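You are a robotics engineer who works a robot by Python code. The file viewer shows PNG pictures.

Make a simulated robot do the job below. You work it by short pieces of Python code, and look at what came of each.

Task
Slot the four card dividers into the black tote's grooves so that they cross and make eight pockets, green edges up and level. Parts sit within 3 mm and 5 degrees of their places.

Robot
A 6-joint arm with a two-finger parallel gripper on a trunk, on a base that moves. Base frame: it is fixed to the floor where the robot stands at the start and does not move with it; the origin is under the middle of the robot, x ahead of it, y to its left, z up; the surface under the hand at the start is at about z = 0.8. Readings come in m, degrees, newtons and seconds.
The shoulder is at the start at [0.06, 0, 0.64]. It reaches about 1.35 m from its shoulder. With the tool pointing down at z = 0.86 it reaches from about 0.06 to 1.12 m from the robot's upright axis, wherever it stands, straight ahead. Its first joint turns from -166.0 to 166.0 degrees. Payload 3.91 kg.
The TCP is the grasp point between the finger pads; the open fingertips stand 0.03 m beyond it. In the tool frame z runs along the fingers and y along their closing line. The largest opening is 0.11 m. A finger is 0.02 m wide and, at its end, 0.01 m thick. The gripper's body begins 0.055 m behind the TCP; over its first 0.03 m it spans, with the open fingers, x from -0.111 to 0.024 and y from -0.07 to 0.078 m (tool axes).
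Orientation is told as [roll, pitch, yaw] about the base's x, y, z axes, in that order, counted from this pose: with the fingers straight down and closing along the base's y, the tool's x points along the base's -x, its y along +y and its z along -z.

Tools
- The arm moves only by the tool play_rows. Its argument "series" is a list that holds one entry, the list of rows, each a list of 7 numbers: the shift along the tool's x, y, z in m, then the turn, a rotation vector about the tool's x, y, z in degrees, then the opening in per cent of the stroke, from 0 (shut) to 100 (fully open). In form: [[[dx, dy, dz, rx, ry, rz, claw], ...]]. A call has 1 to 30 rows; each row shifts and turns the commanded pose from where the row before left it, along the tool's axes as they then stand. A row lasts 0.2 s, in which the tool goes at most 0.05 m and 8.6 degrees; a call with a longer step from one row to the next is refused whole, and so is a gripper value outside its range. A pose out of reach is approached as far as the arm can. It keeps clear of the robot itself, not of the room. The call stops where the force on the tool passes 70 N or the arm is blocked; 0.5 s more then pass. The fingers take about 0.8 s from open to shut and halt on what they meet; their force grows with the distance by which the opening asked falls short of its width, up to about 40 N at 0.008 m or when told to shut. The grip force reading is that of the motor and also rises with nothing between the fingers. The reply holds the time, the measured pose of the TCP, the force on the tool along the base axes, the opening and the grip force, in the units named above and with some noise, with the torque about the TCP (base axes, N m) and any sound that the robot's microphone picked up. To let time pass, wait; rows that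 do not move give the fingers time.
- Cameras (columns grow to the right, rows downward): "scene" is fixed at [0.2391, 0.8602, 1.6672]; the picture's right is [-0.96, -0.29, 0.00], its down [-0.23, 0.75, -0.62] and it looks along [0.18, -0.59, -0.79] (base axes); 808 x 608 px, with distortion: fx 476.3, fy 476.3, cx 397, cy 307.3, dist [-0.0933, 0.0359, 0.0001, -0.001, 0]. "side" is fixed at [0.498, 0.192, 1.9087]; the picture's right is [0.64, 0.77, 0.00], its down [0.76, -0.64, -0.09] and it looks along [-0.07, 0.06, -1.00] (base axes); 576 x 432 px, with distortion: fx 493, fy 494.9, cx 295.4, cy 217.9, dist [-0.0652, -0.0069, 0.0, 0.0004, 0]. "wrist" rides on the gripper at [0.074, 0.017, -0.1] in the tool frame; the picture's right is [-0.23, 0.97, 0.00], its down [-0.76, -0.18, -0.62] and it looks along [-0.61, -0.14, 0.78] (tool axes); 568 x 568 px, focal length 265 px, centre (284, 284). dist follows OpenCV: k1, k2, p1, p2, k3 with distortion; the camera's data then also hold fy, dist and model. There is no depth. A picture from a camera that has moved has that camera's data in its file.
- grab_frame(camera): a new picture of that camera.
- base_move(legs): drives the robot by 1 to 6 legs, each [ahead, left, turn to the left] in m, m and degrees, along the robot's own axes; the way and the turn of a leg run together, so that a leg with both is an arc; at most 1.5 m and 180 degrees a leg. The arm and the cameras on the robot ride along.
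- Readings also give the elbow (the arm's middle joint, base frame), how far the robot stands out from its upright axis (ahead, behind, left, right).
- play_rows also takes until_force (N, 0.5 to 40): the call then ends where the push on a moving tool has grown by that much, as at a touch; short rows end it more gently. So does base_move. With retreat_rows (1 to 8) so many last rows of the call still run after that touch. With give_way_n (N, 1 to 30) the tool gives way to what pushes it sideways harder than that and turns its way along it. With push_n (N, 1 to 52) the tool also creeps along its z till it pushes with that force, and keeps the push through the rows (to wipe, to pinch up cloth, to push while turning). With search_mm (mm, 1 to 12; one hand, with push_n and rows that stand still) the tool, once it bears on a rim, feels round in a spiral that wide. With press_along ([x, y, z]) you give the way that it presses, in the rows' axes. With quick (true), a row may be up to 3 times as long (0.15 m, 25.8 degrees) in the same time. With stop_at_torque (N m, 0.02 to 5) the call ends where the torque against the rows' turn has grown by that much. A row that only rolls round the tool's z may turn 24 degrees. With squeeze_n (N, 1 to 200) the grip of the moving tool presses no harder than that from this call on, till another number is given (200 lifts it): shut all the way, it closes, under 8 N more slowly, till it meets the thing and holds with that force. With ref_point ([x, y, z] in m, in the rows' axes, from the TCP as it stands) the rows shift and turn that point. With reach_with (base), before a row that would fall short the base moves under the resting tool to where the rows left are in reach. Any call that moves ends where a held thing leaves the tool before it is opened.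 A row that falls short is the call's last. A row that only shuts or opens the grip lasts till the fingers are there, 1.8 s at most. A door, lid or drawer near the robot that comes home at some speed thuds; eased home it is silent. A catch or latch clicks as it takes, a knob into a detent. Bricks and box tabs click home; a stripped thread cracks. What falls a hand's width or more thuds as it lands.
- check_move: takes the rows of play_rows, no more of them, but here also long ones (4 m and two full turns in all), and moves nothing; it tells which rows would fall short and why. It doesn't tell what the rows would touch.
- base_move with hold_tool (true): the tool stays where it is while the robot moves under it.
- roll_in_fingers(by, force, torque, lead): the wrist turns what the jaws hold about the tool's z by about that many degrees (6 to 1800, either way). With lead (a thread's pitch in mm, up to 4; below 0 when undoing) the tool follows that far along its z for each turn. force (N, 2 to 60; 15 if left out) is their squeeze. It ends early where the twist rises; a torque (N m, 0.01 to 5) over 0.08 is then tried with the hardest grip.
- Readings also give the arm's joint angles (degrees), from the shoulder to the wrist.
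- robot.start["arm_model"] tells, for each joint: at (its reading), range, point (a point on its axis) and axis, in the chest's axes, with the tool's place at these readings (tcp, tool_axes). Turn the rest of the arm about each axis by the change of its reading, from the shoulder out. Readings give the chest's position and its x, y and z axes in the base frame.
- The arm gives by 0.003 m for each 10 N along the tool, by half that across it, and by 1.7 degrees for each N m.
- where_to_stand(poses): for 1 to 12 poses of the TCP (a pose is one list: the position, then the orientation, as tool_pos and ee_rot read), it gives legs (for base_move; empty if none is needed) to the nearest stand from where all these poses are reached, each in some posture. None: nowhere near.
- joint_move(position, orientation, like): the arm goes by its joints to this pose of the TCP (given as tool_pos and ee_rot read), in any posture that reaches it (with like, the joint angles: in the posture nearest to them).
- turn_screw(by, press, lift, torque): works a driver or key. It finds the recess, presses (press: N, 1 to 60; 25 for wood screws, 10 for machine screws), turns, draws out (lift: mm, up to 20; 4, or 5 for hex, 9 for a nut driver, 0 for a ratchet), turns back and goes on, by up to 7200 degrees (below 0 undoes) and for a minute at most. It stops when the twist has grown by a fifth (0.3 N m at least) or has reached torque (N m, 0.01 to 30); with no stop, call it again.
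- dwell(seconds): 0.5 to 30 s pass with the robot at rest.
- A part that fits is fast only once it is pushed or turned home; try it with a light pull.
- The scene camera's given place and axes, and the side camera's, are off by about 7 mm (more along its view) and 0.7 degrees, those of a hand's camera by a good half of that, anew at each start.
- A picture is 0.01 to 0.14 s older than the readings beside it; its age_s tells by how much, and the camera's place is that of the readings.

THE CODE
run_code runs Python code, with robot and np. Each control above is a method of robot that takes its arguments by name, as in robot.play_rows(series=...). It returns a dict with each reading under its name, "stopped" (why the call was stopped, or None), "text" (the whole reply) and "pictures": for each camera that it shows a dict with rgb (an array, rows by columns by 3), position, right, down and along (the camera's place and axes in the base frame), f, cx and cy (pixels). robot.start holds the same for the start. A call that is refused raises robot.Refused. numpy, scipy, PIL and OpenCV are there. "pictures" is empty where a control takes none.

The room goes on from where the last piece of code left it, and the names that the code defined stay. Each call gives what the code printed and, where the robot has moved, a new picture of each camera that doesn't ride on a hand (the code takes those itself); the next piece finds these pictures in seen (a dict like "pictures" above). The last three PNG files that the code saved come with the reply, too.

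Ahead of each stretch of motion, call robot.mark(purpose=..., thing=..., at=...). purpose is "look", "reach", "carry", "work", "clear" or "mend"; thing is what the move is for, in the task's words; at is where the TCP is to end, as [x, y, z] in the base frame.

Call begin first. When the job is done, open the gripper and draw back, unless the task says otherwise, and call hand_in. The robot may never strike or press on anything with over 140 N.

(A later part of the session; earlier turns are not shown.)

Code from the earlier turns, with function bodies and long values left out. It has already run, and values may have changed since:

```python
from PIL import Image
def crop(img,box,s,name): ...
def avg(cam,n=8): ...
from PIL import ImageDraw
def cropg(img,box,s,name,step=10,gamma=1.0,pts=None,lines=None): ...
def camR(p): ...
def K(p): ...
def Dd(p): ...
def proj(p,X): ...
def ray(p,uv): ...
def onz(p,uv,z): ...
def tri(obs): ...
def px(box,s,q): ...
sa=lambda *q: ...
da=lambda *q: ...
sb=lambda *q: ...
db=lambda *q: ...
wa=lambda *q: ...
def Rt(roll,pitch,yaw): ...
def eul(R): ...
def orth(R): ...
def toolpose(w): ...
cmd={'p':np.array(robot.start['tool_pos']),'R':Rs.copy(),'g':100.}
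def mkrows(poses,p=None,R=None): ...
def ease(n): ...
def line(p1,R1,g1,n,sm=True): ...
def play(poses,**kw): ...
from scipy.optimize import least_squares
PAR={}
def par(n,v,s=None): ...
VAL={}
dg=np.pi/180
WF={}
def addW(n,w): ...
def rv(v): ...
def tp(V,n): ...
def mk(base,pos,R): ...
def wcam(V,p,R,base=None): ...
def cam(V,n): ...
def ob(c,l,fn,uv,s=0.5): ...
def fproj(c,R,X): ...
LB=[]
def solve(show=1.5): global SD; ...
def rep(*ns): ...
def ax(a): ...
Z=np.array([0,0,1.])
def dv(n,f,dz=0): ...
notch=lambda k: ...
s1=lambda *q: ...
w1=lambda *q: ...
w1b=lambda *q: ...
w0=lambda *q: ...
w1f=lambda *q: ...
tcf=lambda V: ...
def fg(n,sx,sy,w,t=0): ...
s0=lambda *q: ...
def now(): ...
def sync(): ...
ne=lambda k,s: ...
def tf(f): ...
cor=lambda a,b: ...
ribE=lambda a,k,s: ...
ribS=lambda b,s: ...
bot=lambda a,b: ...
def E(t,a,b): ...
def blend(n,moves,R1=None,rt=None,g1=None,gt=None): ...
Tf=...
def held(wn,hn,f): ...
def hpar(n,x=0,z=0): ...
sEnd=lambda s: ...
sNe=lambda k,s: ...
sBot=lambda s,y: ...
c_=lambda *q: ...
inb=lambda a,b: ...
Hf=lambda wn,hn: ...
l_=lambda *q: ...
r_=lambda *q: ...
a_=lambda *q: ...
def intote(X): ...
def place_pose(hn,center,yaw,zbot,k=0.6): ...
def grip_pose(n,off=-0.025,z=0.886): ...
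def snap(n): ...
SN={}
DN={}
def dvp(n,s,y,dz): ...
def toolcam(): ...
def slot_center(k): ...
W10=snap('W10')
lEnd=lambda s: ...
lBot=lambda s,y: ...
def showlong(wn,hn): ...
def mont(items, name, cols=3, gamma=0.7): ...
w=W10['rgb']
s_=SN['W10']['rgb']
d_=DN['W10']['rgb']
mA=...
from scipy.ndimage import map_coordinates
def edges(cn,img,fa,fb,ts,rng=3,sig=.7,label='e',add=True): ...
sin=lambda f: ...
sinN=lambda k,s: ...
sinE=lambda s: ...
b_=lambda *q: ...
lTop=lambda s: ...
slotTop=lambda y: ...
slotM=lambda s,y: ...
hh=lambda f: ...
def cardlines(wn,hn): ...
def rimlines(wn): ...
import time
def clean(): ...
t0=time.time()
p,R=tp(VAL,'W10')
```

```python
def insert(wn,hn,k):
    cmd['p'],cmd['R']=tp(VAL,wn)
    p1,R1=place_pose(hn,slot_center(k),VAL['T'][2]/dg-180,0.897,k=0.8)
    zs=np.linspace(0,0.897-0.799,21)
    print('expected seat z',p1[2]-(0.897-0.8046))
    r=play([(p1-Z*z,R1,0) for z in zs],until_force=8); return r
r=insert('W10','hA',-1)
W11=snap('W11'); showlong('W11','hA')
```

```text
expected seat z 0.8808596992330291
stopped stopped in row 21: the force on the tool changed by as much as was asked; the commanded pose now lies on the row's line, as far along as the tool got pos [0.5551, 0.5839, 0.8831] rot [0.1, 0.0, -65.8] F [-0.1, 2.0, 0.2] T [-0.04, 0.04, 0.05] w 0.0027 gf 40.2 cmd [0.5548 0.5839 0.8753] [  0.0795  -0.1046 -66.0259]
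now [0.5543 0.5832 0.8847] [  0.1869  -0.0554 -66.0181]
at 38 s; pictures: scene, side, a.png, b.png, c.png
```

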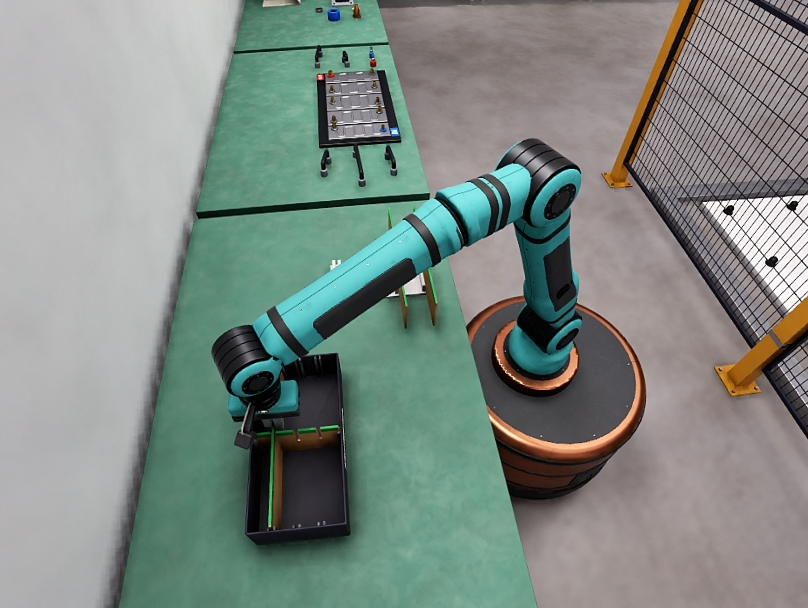

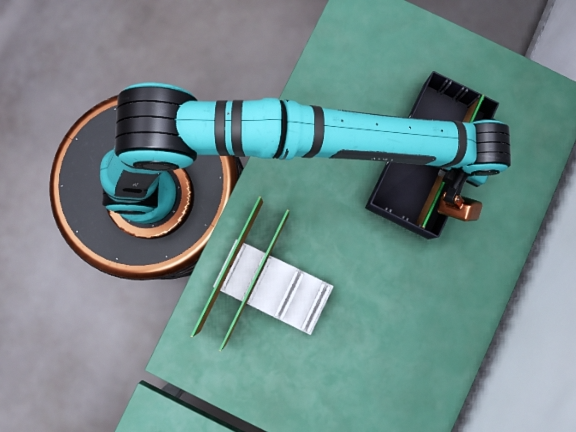

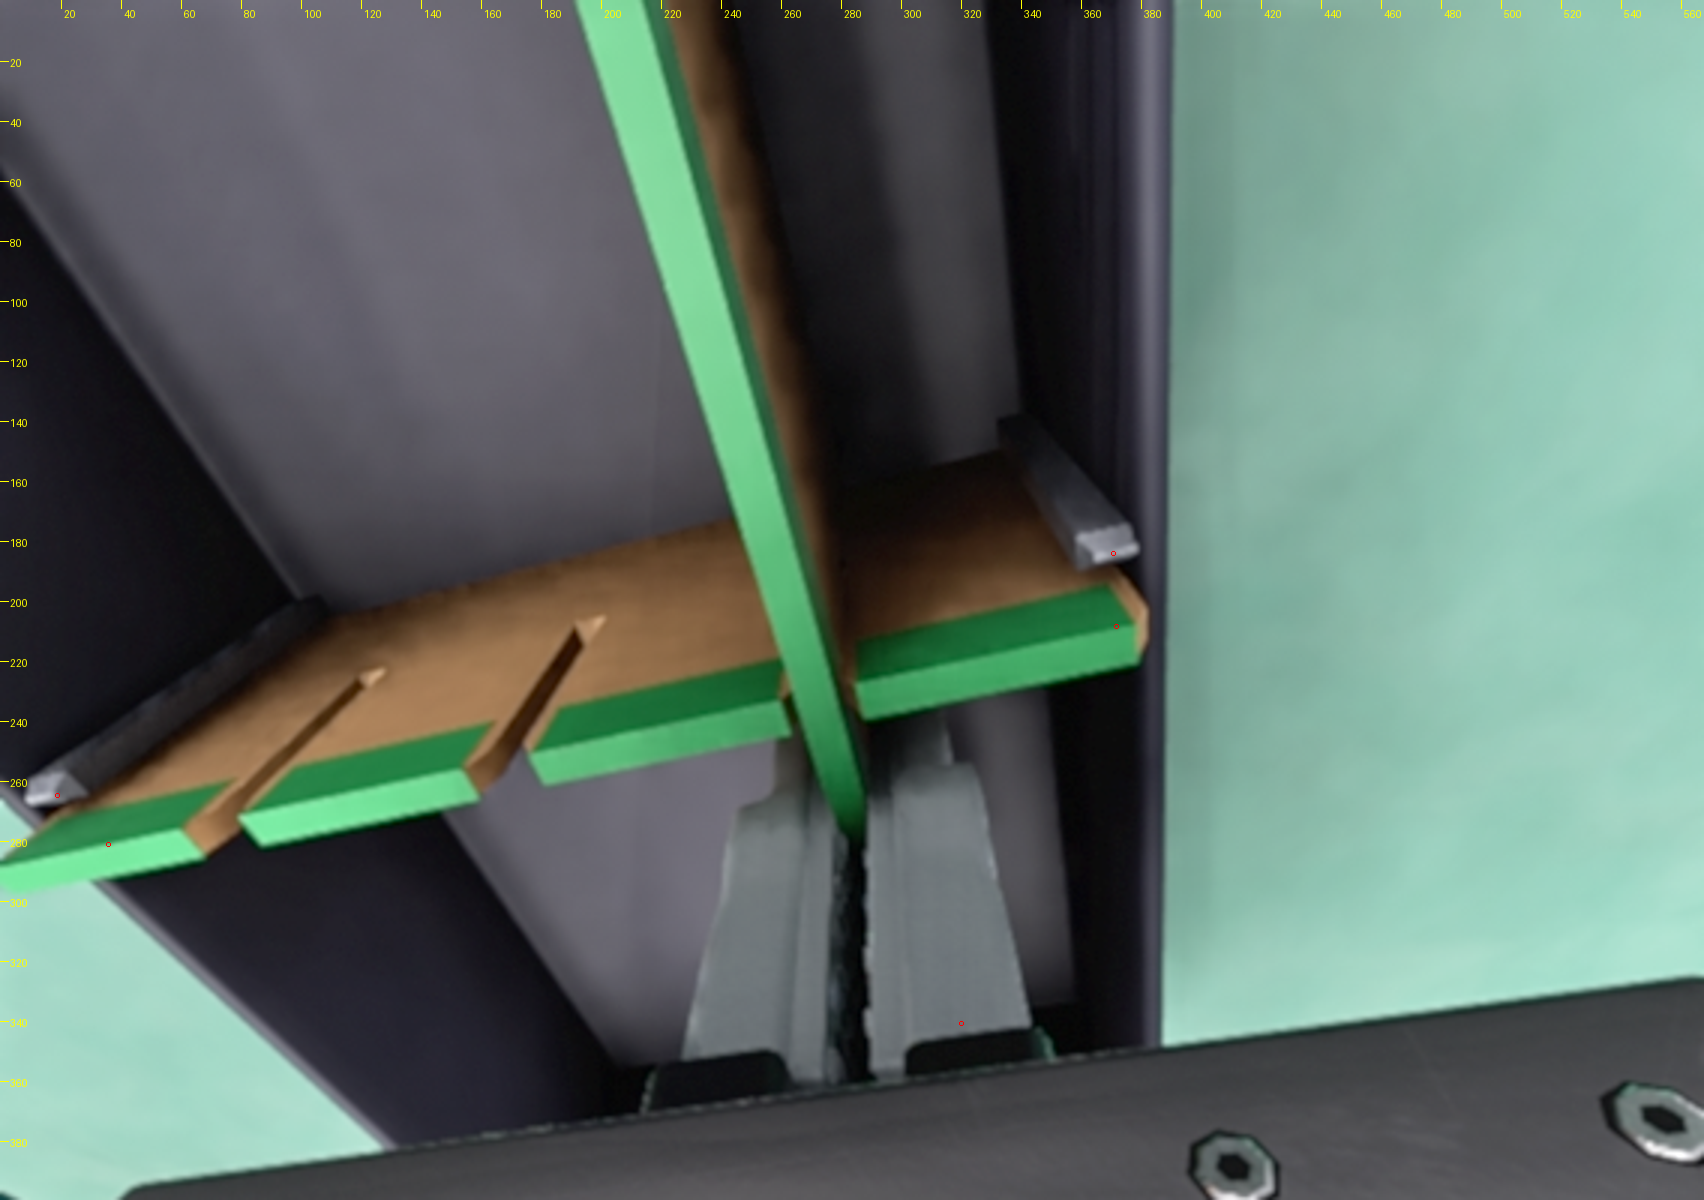

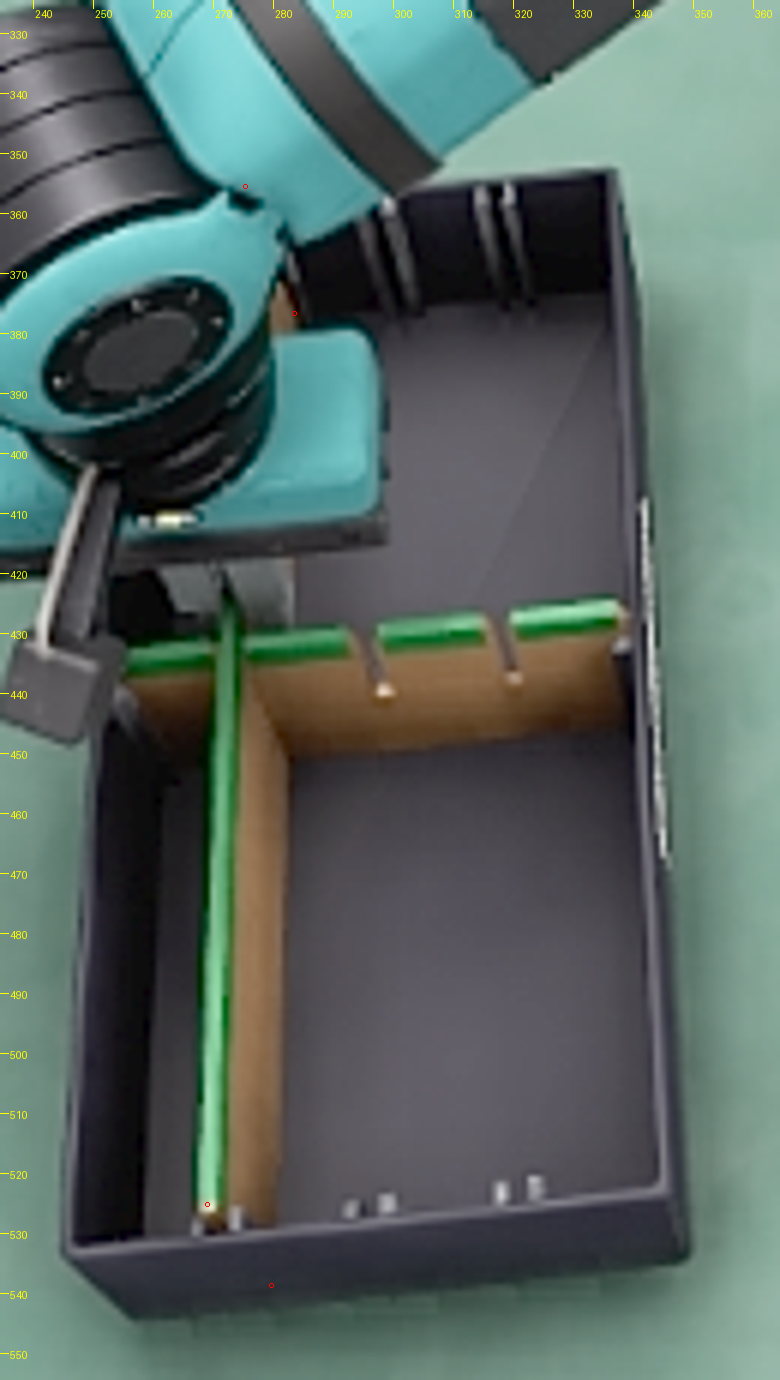

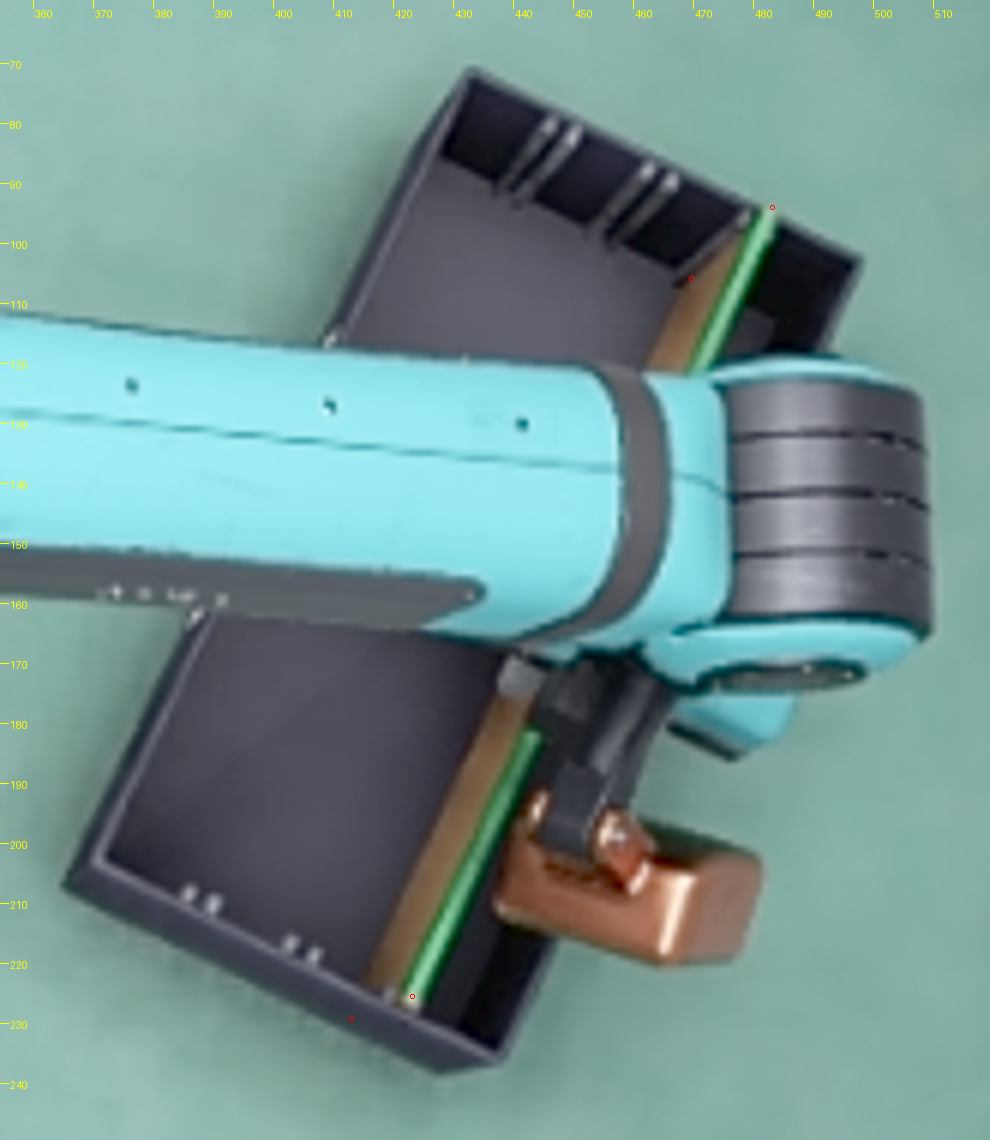

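```python
def short_in_tool(obs):
    tc=toolcam()
    def res(x):
        return np.concatenate([proj(tc,np.array([x[0]+x[3]*s,x[1]-s,x[2]+x[4]*s]))[0]-uv for s,uv in obs]+[[x[4]/.003,x[3]/.01]])
    o=least_squares(res,[.025,-.04,-.008,0,0],x_scale=.01); print('short divider in tool frame',o.x,'max res',abs(o.fun).max())
pt,gp,Ls=VAL['pitch'][0],VAL['gap'][0],VAL['Ls'][0]
short_in_tool([(pt+gp/2,w1f(193,842)),(pt-gp/2,w1f(249,832)),(gp/2,w1f(471,784)),(-gp/2,w1f(536,770)),(-pt+gp/2,w1f(785,718)),(-pt-gp/2,w1f(859,702)),(-Ls/2,w1f(1137,644))])
print(VAL['hA'])
```

```text
short divider in tool frame [ 0.0252 -0.0397 -0.0068 -0.0003 -0.0004] max res 0.512006952346951
[ 0.0247  0.0004 -0.0089  0.0017  0.0018 -0.0006]
at 38 s; pictures: none, as the robot has not moved
```

```python
robot.mark(purpose='work',thing='first long card divider',at=list(cmd['p']-Z*0.003))
r=play(line(cmd['p']-Z*0.004,cmd['R'],0,2,sm=False),until_force=20)
print(r['text'])
W12=snap('W12')
cropg(W12['rgb'],(0,0,568,400),3,'a.png',step=20,gamma=.7)
```

```text
stopped None pos [0.5551, 0.5839, 0.883] rot [0.2, 0.0, -65.9] F [0.1, 0.1, 6.1] T [-0.02, 0.06, 0.02] w 0.0027 gf 40.0 cmd [0.5543 0.5832 0.8807] [  0.1869  -0.0554 -66.0181]
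t: 38.2
tool_pos: [0.5551, 0.5839, 0.883]
ee_rot: [0.2, 0.0, -65.9]
force: [0.1, 0.1, 6.1]
torque: [-0.02, 0.06, 0.02]
width: 0.0027
grasp_force: 40.0
joint angles: [-49.8, 17.3, 0.0, 88.1, -0.1, 74.1, 115.8]
elbow: [0.2027, 0.168, 1.1913]
joints allow a turn about the tool's z of: [50.0, -280.0]
robot x, y, heading: [0.0012, 0.0028, 0.2]
stands out: [0.667, 0.305, 0.681, 0.305]
chest position: [0.0618, 0.001, 0.6403]
chest axes: [[1.0, 0.0, -0.0029], [0.0, 1.0, -0.0024], [0.0029, 0.0024, 1.0]]
now [0.5543 0.5832 0.8847] [  0.2536  -0.0797 -66.0369]
at 38 s; pictures: scene, side, a.png
```

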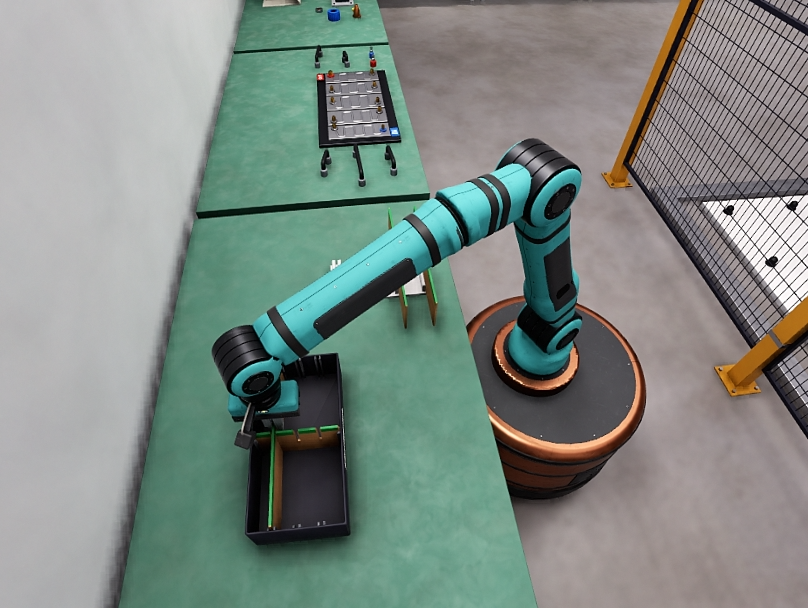

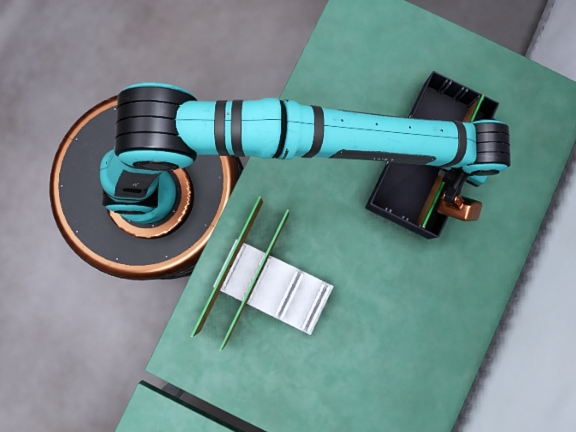

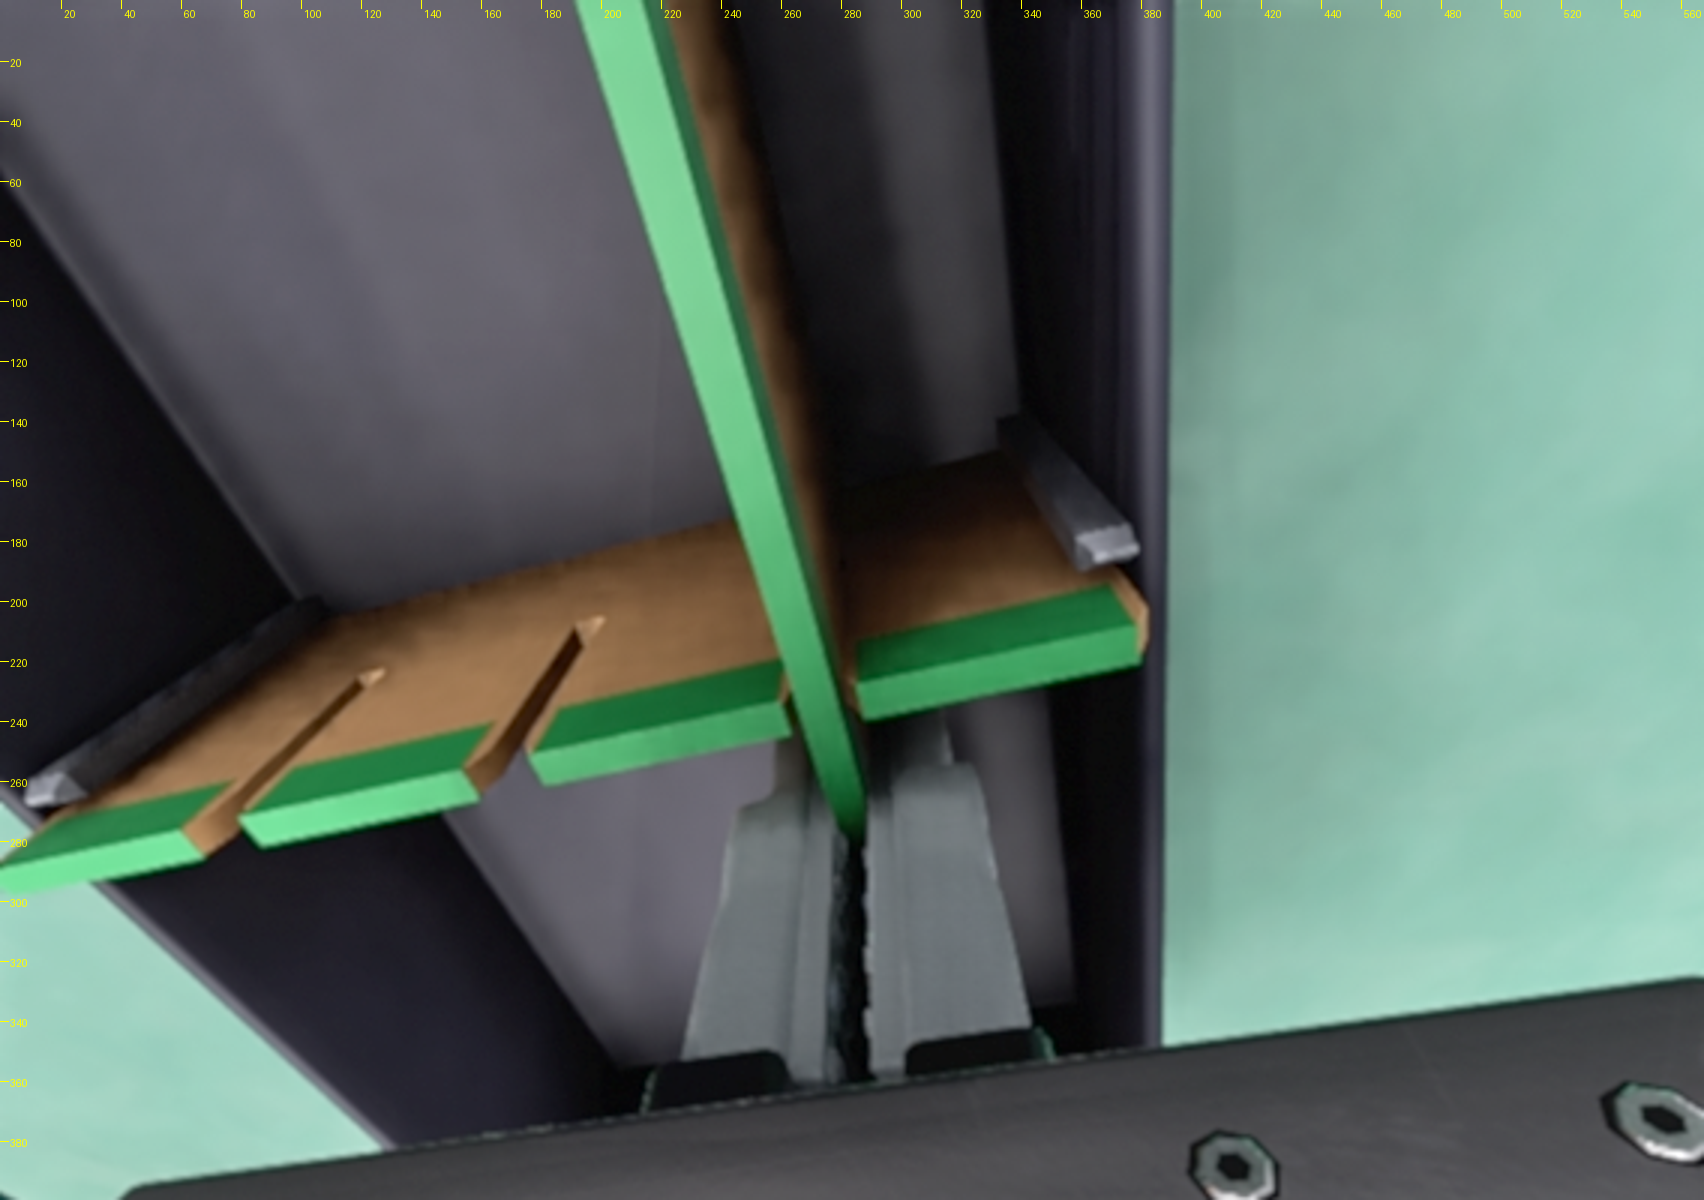

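```python
def release_and_fetch(n,done,nxt,wn):
    robot.mark(purpose='clear',thing=done,at=list(cmd['p']+Z*0.05))
    play([(cmd['p'],cmd['R'],16)]); sync()
    pg,Rg=grip_pose(n); d=pg-cmd['p']
    robot.mark(purpose='reach',thing=nxt,at=list(pg))
    path=blend(25,[([0,0,0.085],0,7),([d[0],d[1],0],4,21),([0,0,d[2]-0.085],18,25)],Rg,(4,21),20,(6,10))
    play(path); w=snap(wn); c=cam(VAL,wn)
    cropg(w['rgb'],(0,0,568,400),3,'a.png',step=20,lines=[proj(c,[dvp(n,s,0,0)(VAL) for s in (0.06,-.1)])],pts=proj(c,[dvp(n,0,0.002,.0425)(VAL) for n in('L2','L1')]))
    cropg(SN[wn]['rgb'],(235,340,365,555),6,'b.png',gamma=0.6,pts=proj(cam(VAL,'scene'),[f(VAL) for f in Tf[:4]]))
    cropg(DN[wn]['rgb'],(355,60,510,250),6,'c.png',gamma=0.6,pts=proj(cam(VAL,'side'),[f(VAL) for f in Tf[:4]]))
release_and_fetch('L2','first long card divider','second long card divider','W13')
```

```text
stopped None pos [0.5553, 0.584, 0.8828] rot [0.1, 0.0, -65.9] F [-0.6, 0.0, -0.5] T [-0.02, -0.01, -0.03] w 0.0182 gf 0.0 cmd [0.5543 0.5832 0.8847] [  0.2536  -0.0797 -66.0369]
now [0.5543 0.5826 0.8843] [  0.1807   0.0226 -65.9929]
max step 0.045649410377537544 0.05256332150697768
stopped None pos [0.4811, 0.0955, 0.8788] rot [0.1, 0.5, -65.5] F [-0.6, -0.2, 0.4] T [0.0, 0.01, 0.0] w 0.021 gf 0.0 cmd [0.4784 0.0937 0.886 ] [ -0.       0.     -65.4531]
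now [0.4805 0.0943 0.8794] [  0.1565   0.2306 -65.5599]
at 46 s; pictures: scene, side, a.png, b.png, c.png
```

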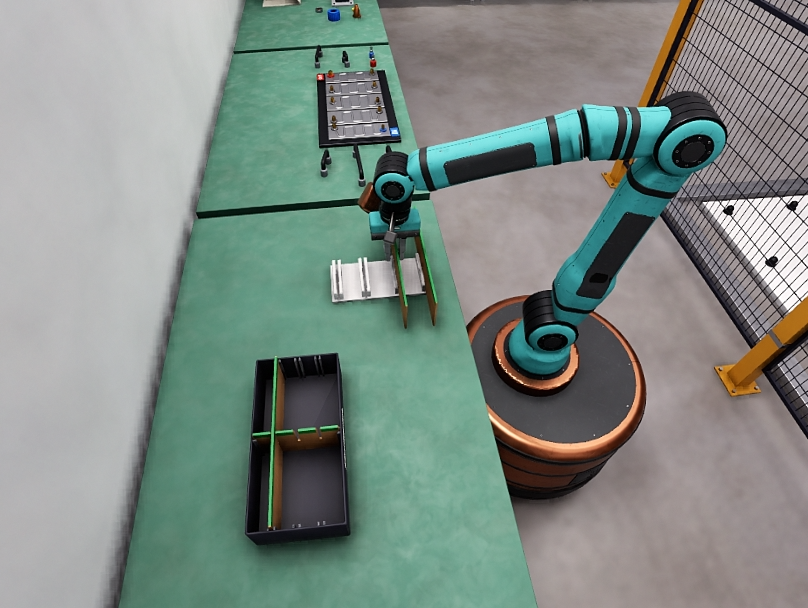

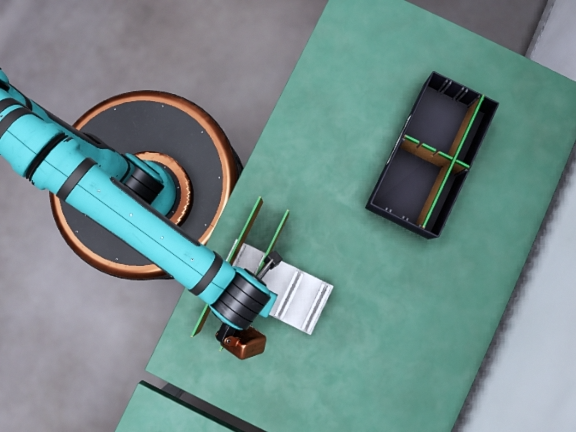

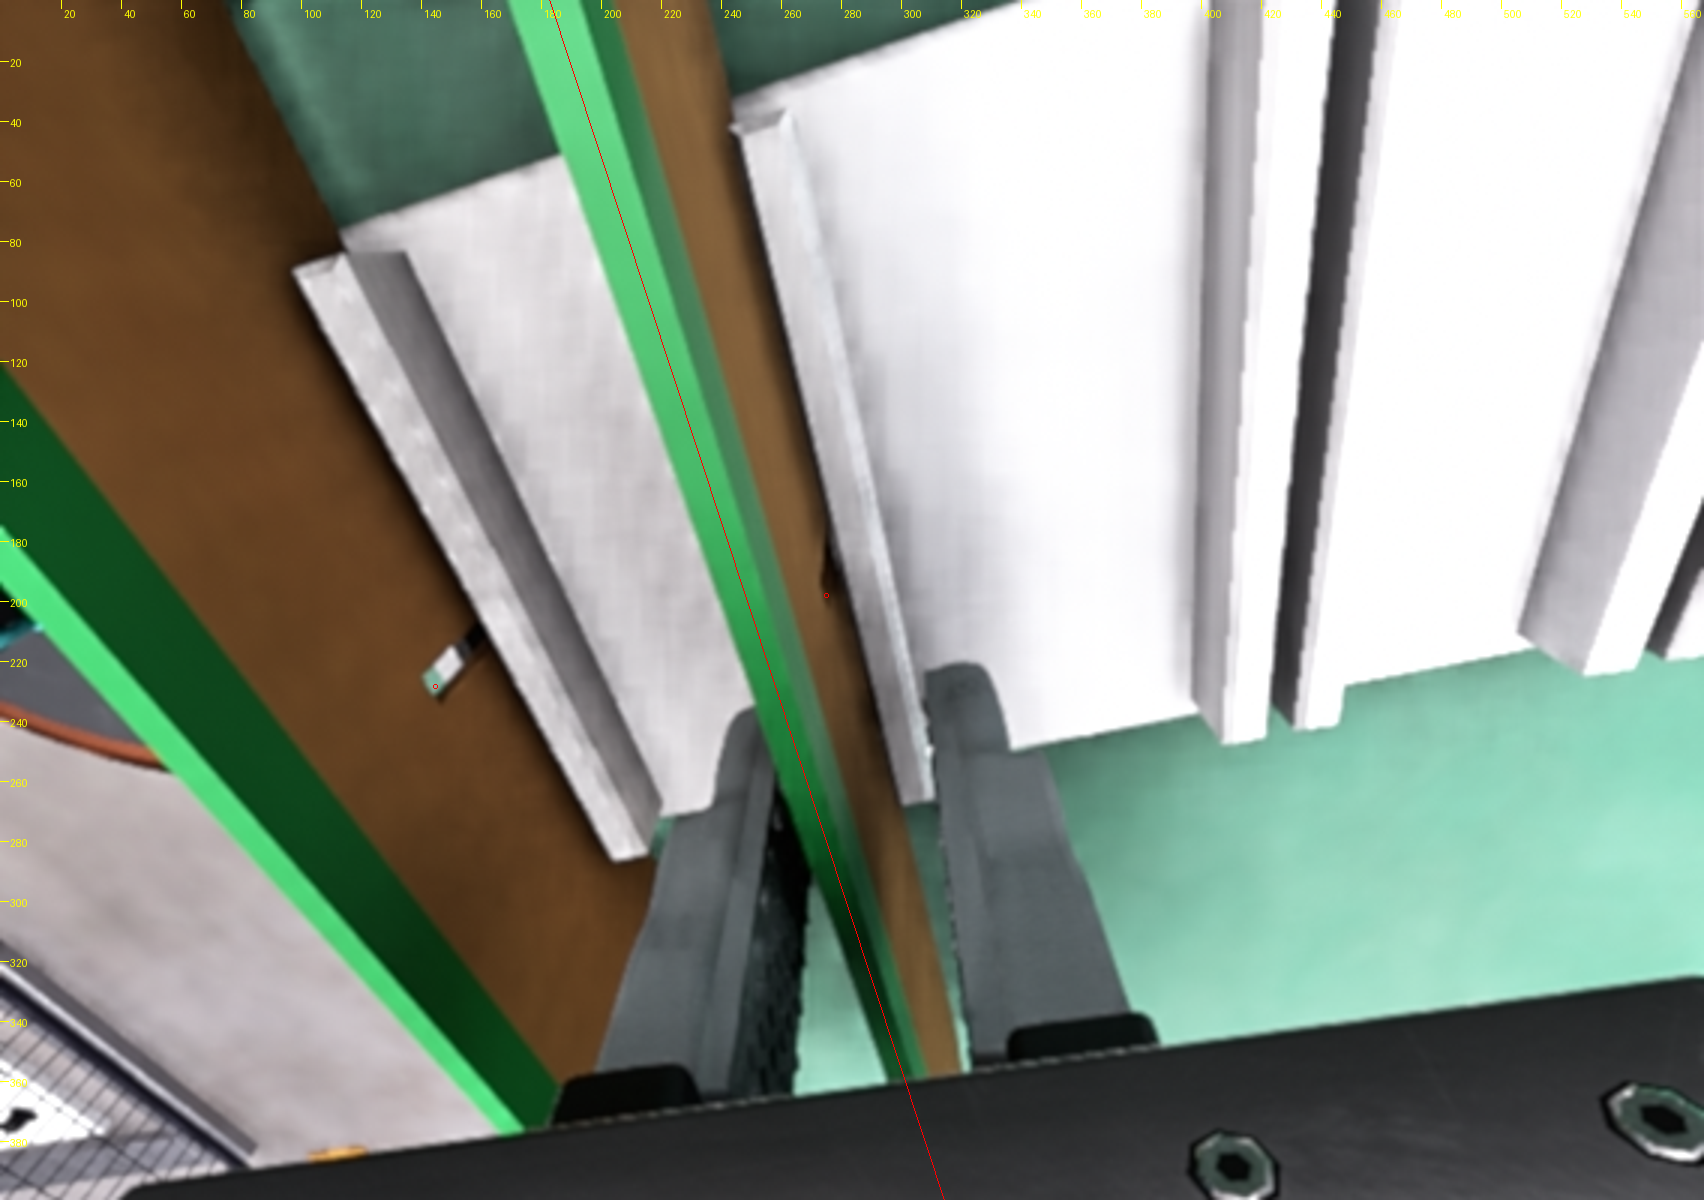

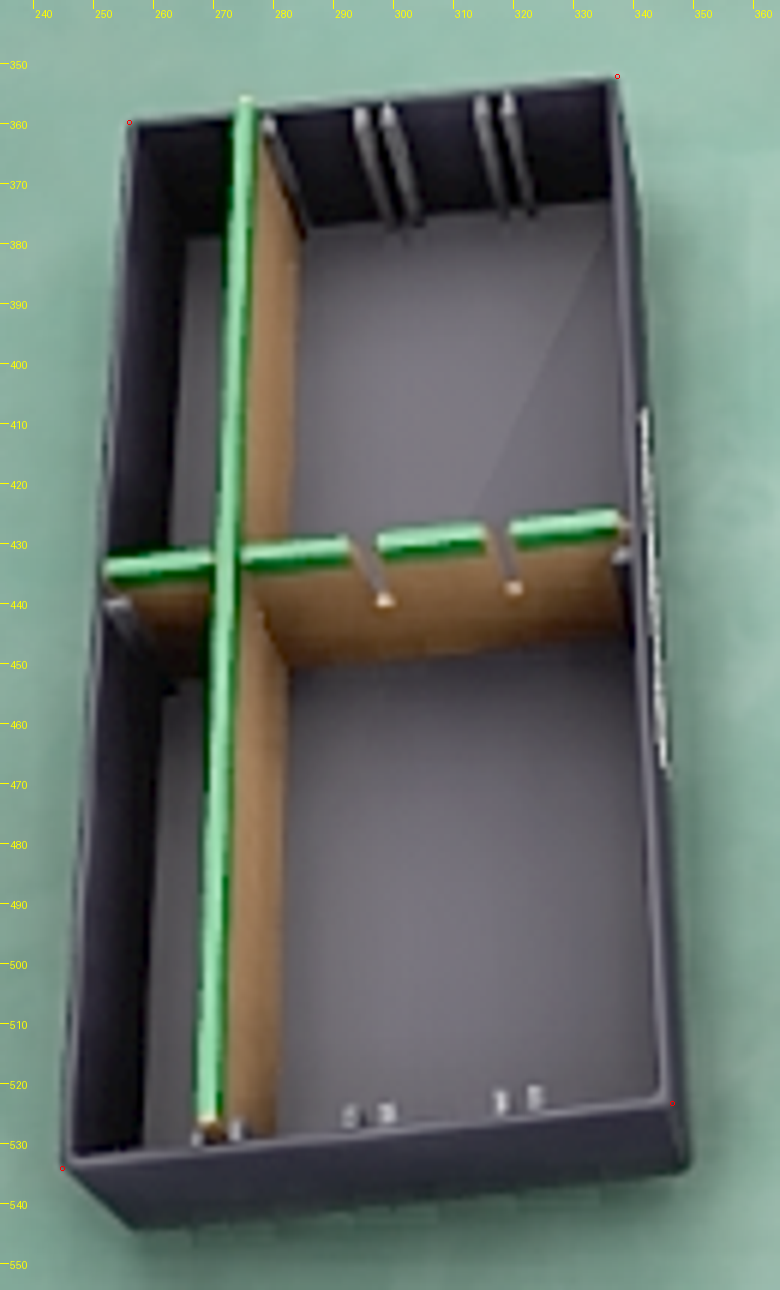

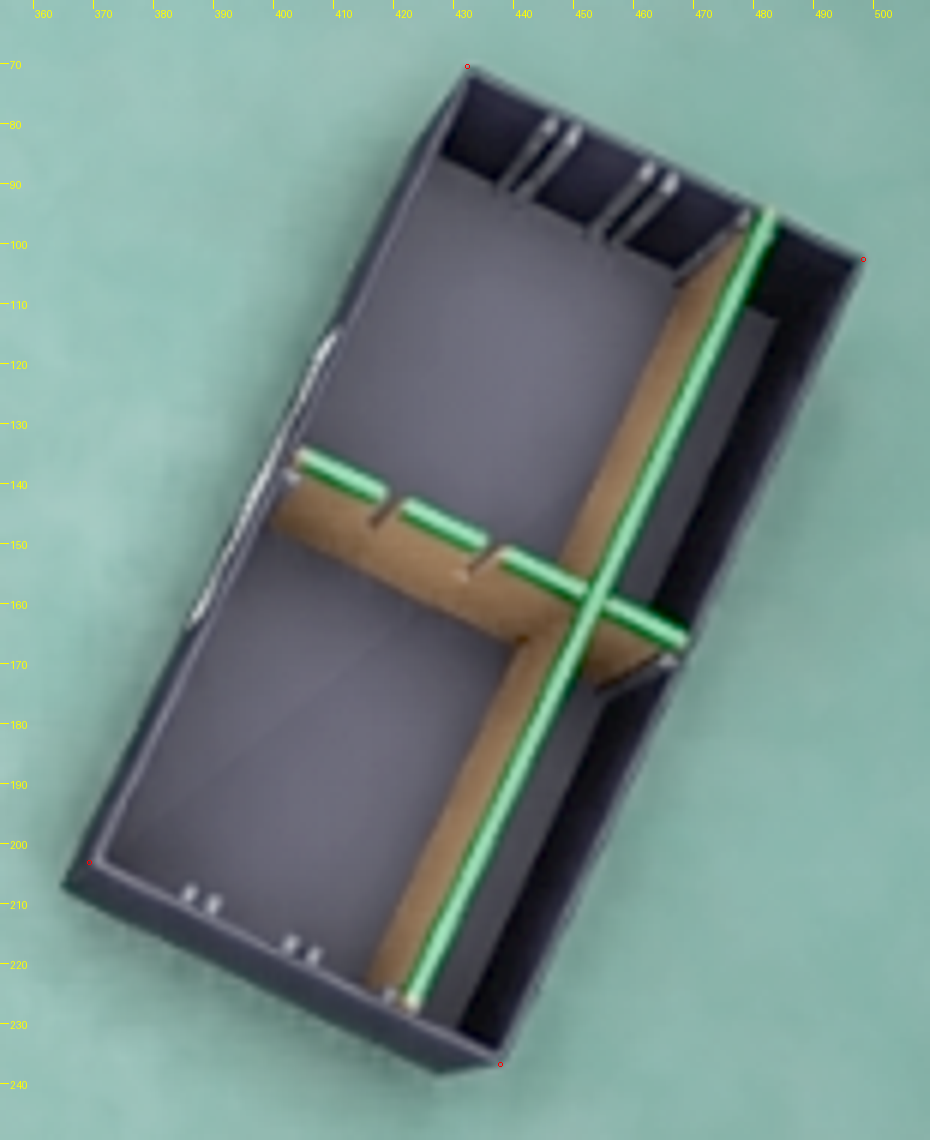

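```python
def grip_and_carry(n,hn,k,uvs,thing,wn):
    tcam=toolcam(); zt=cmd['p'][2]-VAL['ztop'][0]
    q=[onz(tcam,uv,zt) for uv in uvs]; y0=np.interp(0,[q[1][0],q[0][0]],[q[1][1],q[0][1]]); print(q,y0)
    pg=cmd['p']+cmd['R']@np.array([0,y0-0.0003,0])
    play([(pg,cmd['R'],14),(pg,cmd['R'],0)])
    p,R=now(); c=R.T@(np.r_[VAL[n][:2],VAL['ztop']]-p); print('in hand',c)
    hpar(hn,c[0],c[2]); VAL[hn]=PAR[hn][0].copy(); VAL[hn][1]=0.0003; VAL[hn][4]=-R[2,0]
    PAR[hn][1][[0,2]]=.002
    p1,R1=place_pose(hn,slot_center(k),VAL['T'][2]/dg-180,0.900)
    robot.mark(purpose='carry',thing=thing,at=list(p1-Z*0.095))
    r=play(line(pg+Z*0.03,cmd['R'],0,6,sm=False),until_force=15)
    if r['stopped']: return
    sync(); d=p1-cmd['p']
    play(blend(25,[([0,0,0.09],0,7),([d[0],d[1],0],3,23),([0,0,d[2]-0.09],19,25)],R1,(3,23)))
    snap(wn); showlong(wn,hn)
grip_and_carry('L2','hB',0,[w1f(543,0),w1f(901,1081)],'second long card divider','W14')
```

```text
[array([ 0.082 , -0.0027, -0.0145]), array([-0.0348, -0.0028, -0.0145])] -0.0027274206407648318
stopped None pos [0.4786, 0.0942, 0.8787] rot [0.1, 0.5, -65.5] F [0.2, 0.2, 0.0] T [-0.04, 0.01, 0.01] w 0.0032 gf 40.0 cmd [0.4778 0.093  0.8794] [  0.1565   0.2306 -65.5599]
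in hand [ 0.0251  0.0007 -0.0145]
stopped None pos [0.4787, 0.0946, 0.9075] rot [0.1, 0.5, -65.5] F [0.1, 0.2, -0.4] T [0.01, 0.0, 0.0] w 0.0032 gf 39.9 cmd [0.4778 0.093  0.9094] [  0.1565   0.2306 -65.5599]
now [0.4785 0.0933 0.9092] [  0.0458   0.236  -65.5026]
max step 0.03721141220781452 0.03924483046280706
stopped None pos [0.516, 0.5702, 0.9708] rot [0.0, 0.5, -65.5] F [-0.5, -0.3, -0.1] T [0.02, -0.03, -0.03] w 0.0032 gf 39.5 cmd [0.5184 0.5674 0.9705] [  0.       0.3427 -65.991 ]
now [0.5158 0.5678 0.971 ] [  0.1204   0.2234 -65.5347]
at 54 s; pictures: scene, side, a.png, b.png, c.png
```

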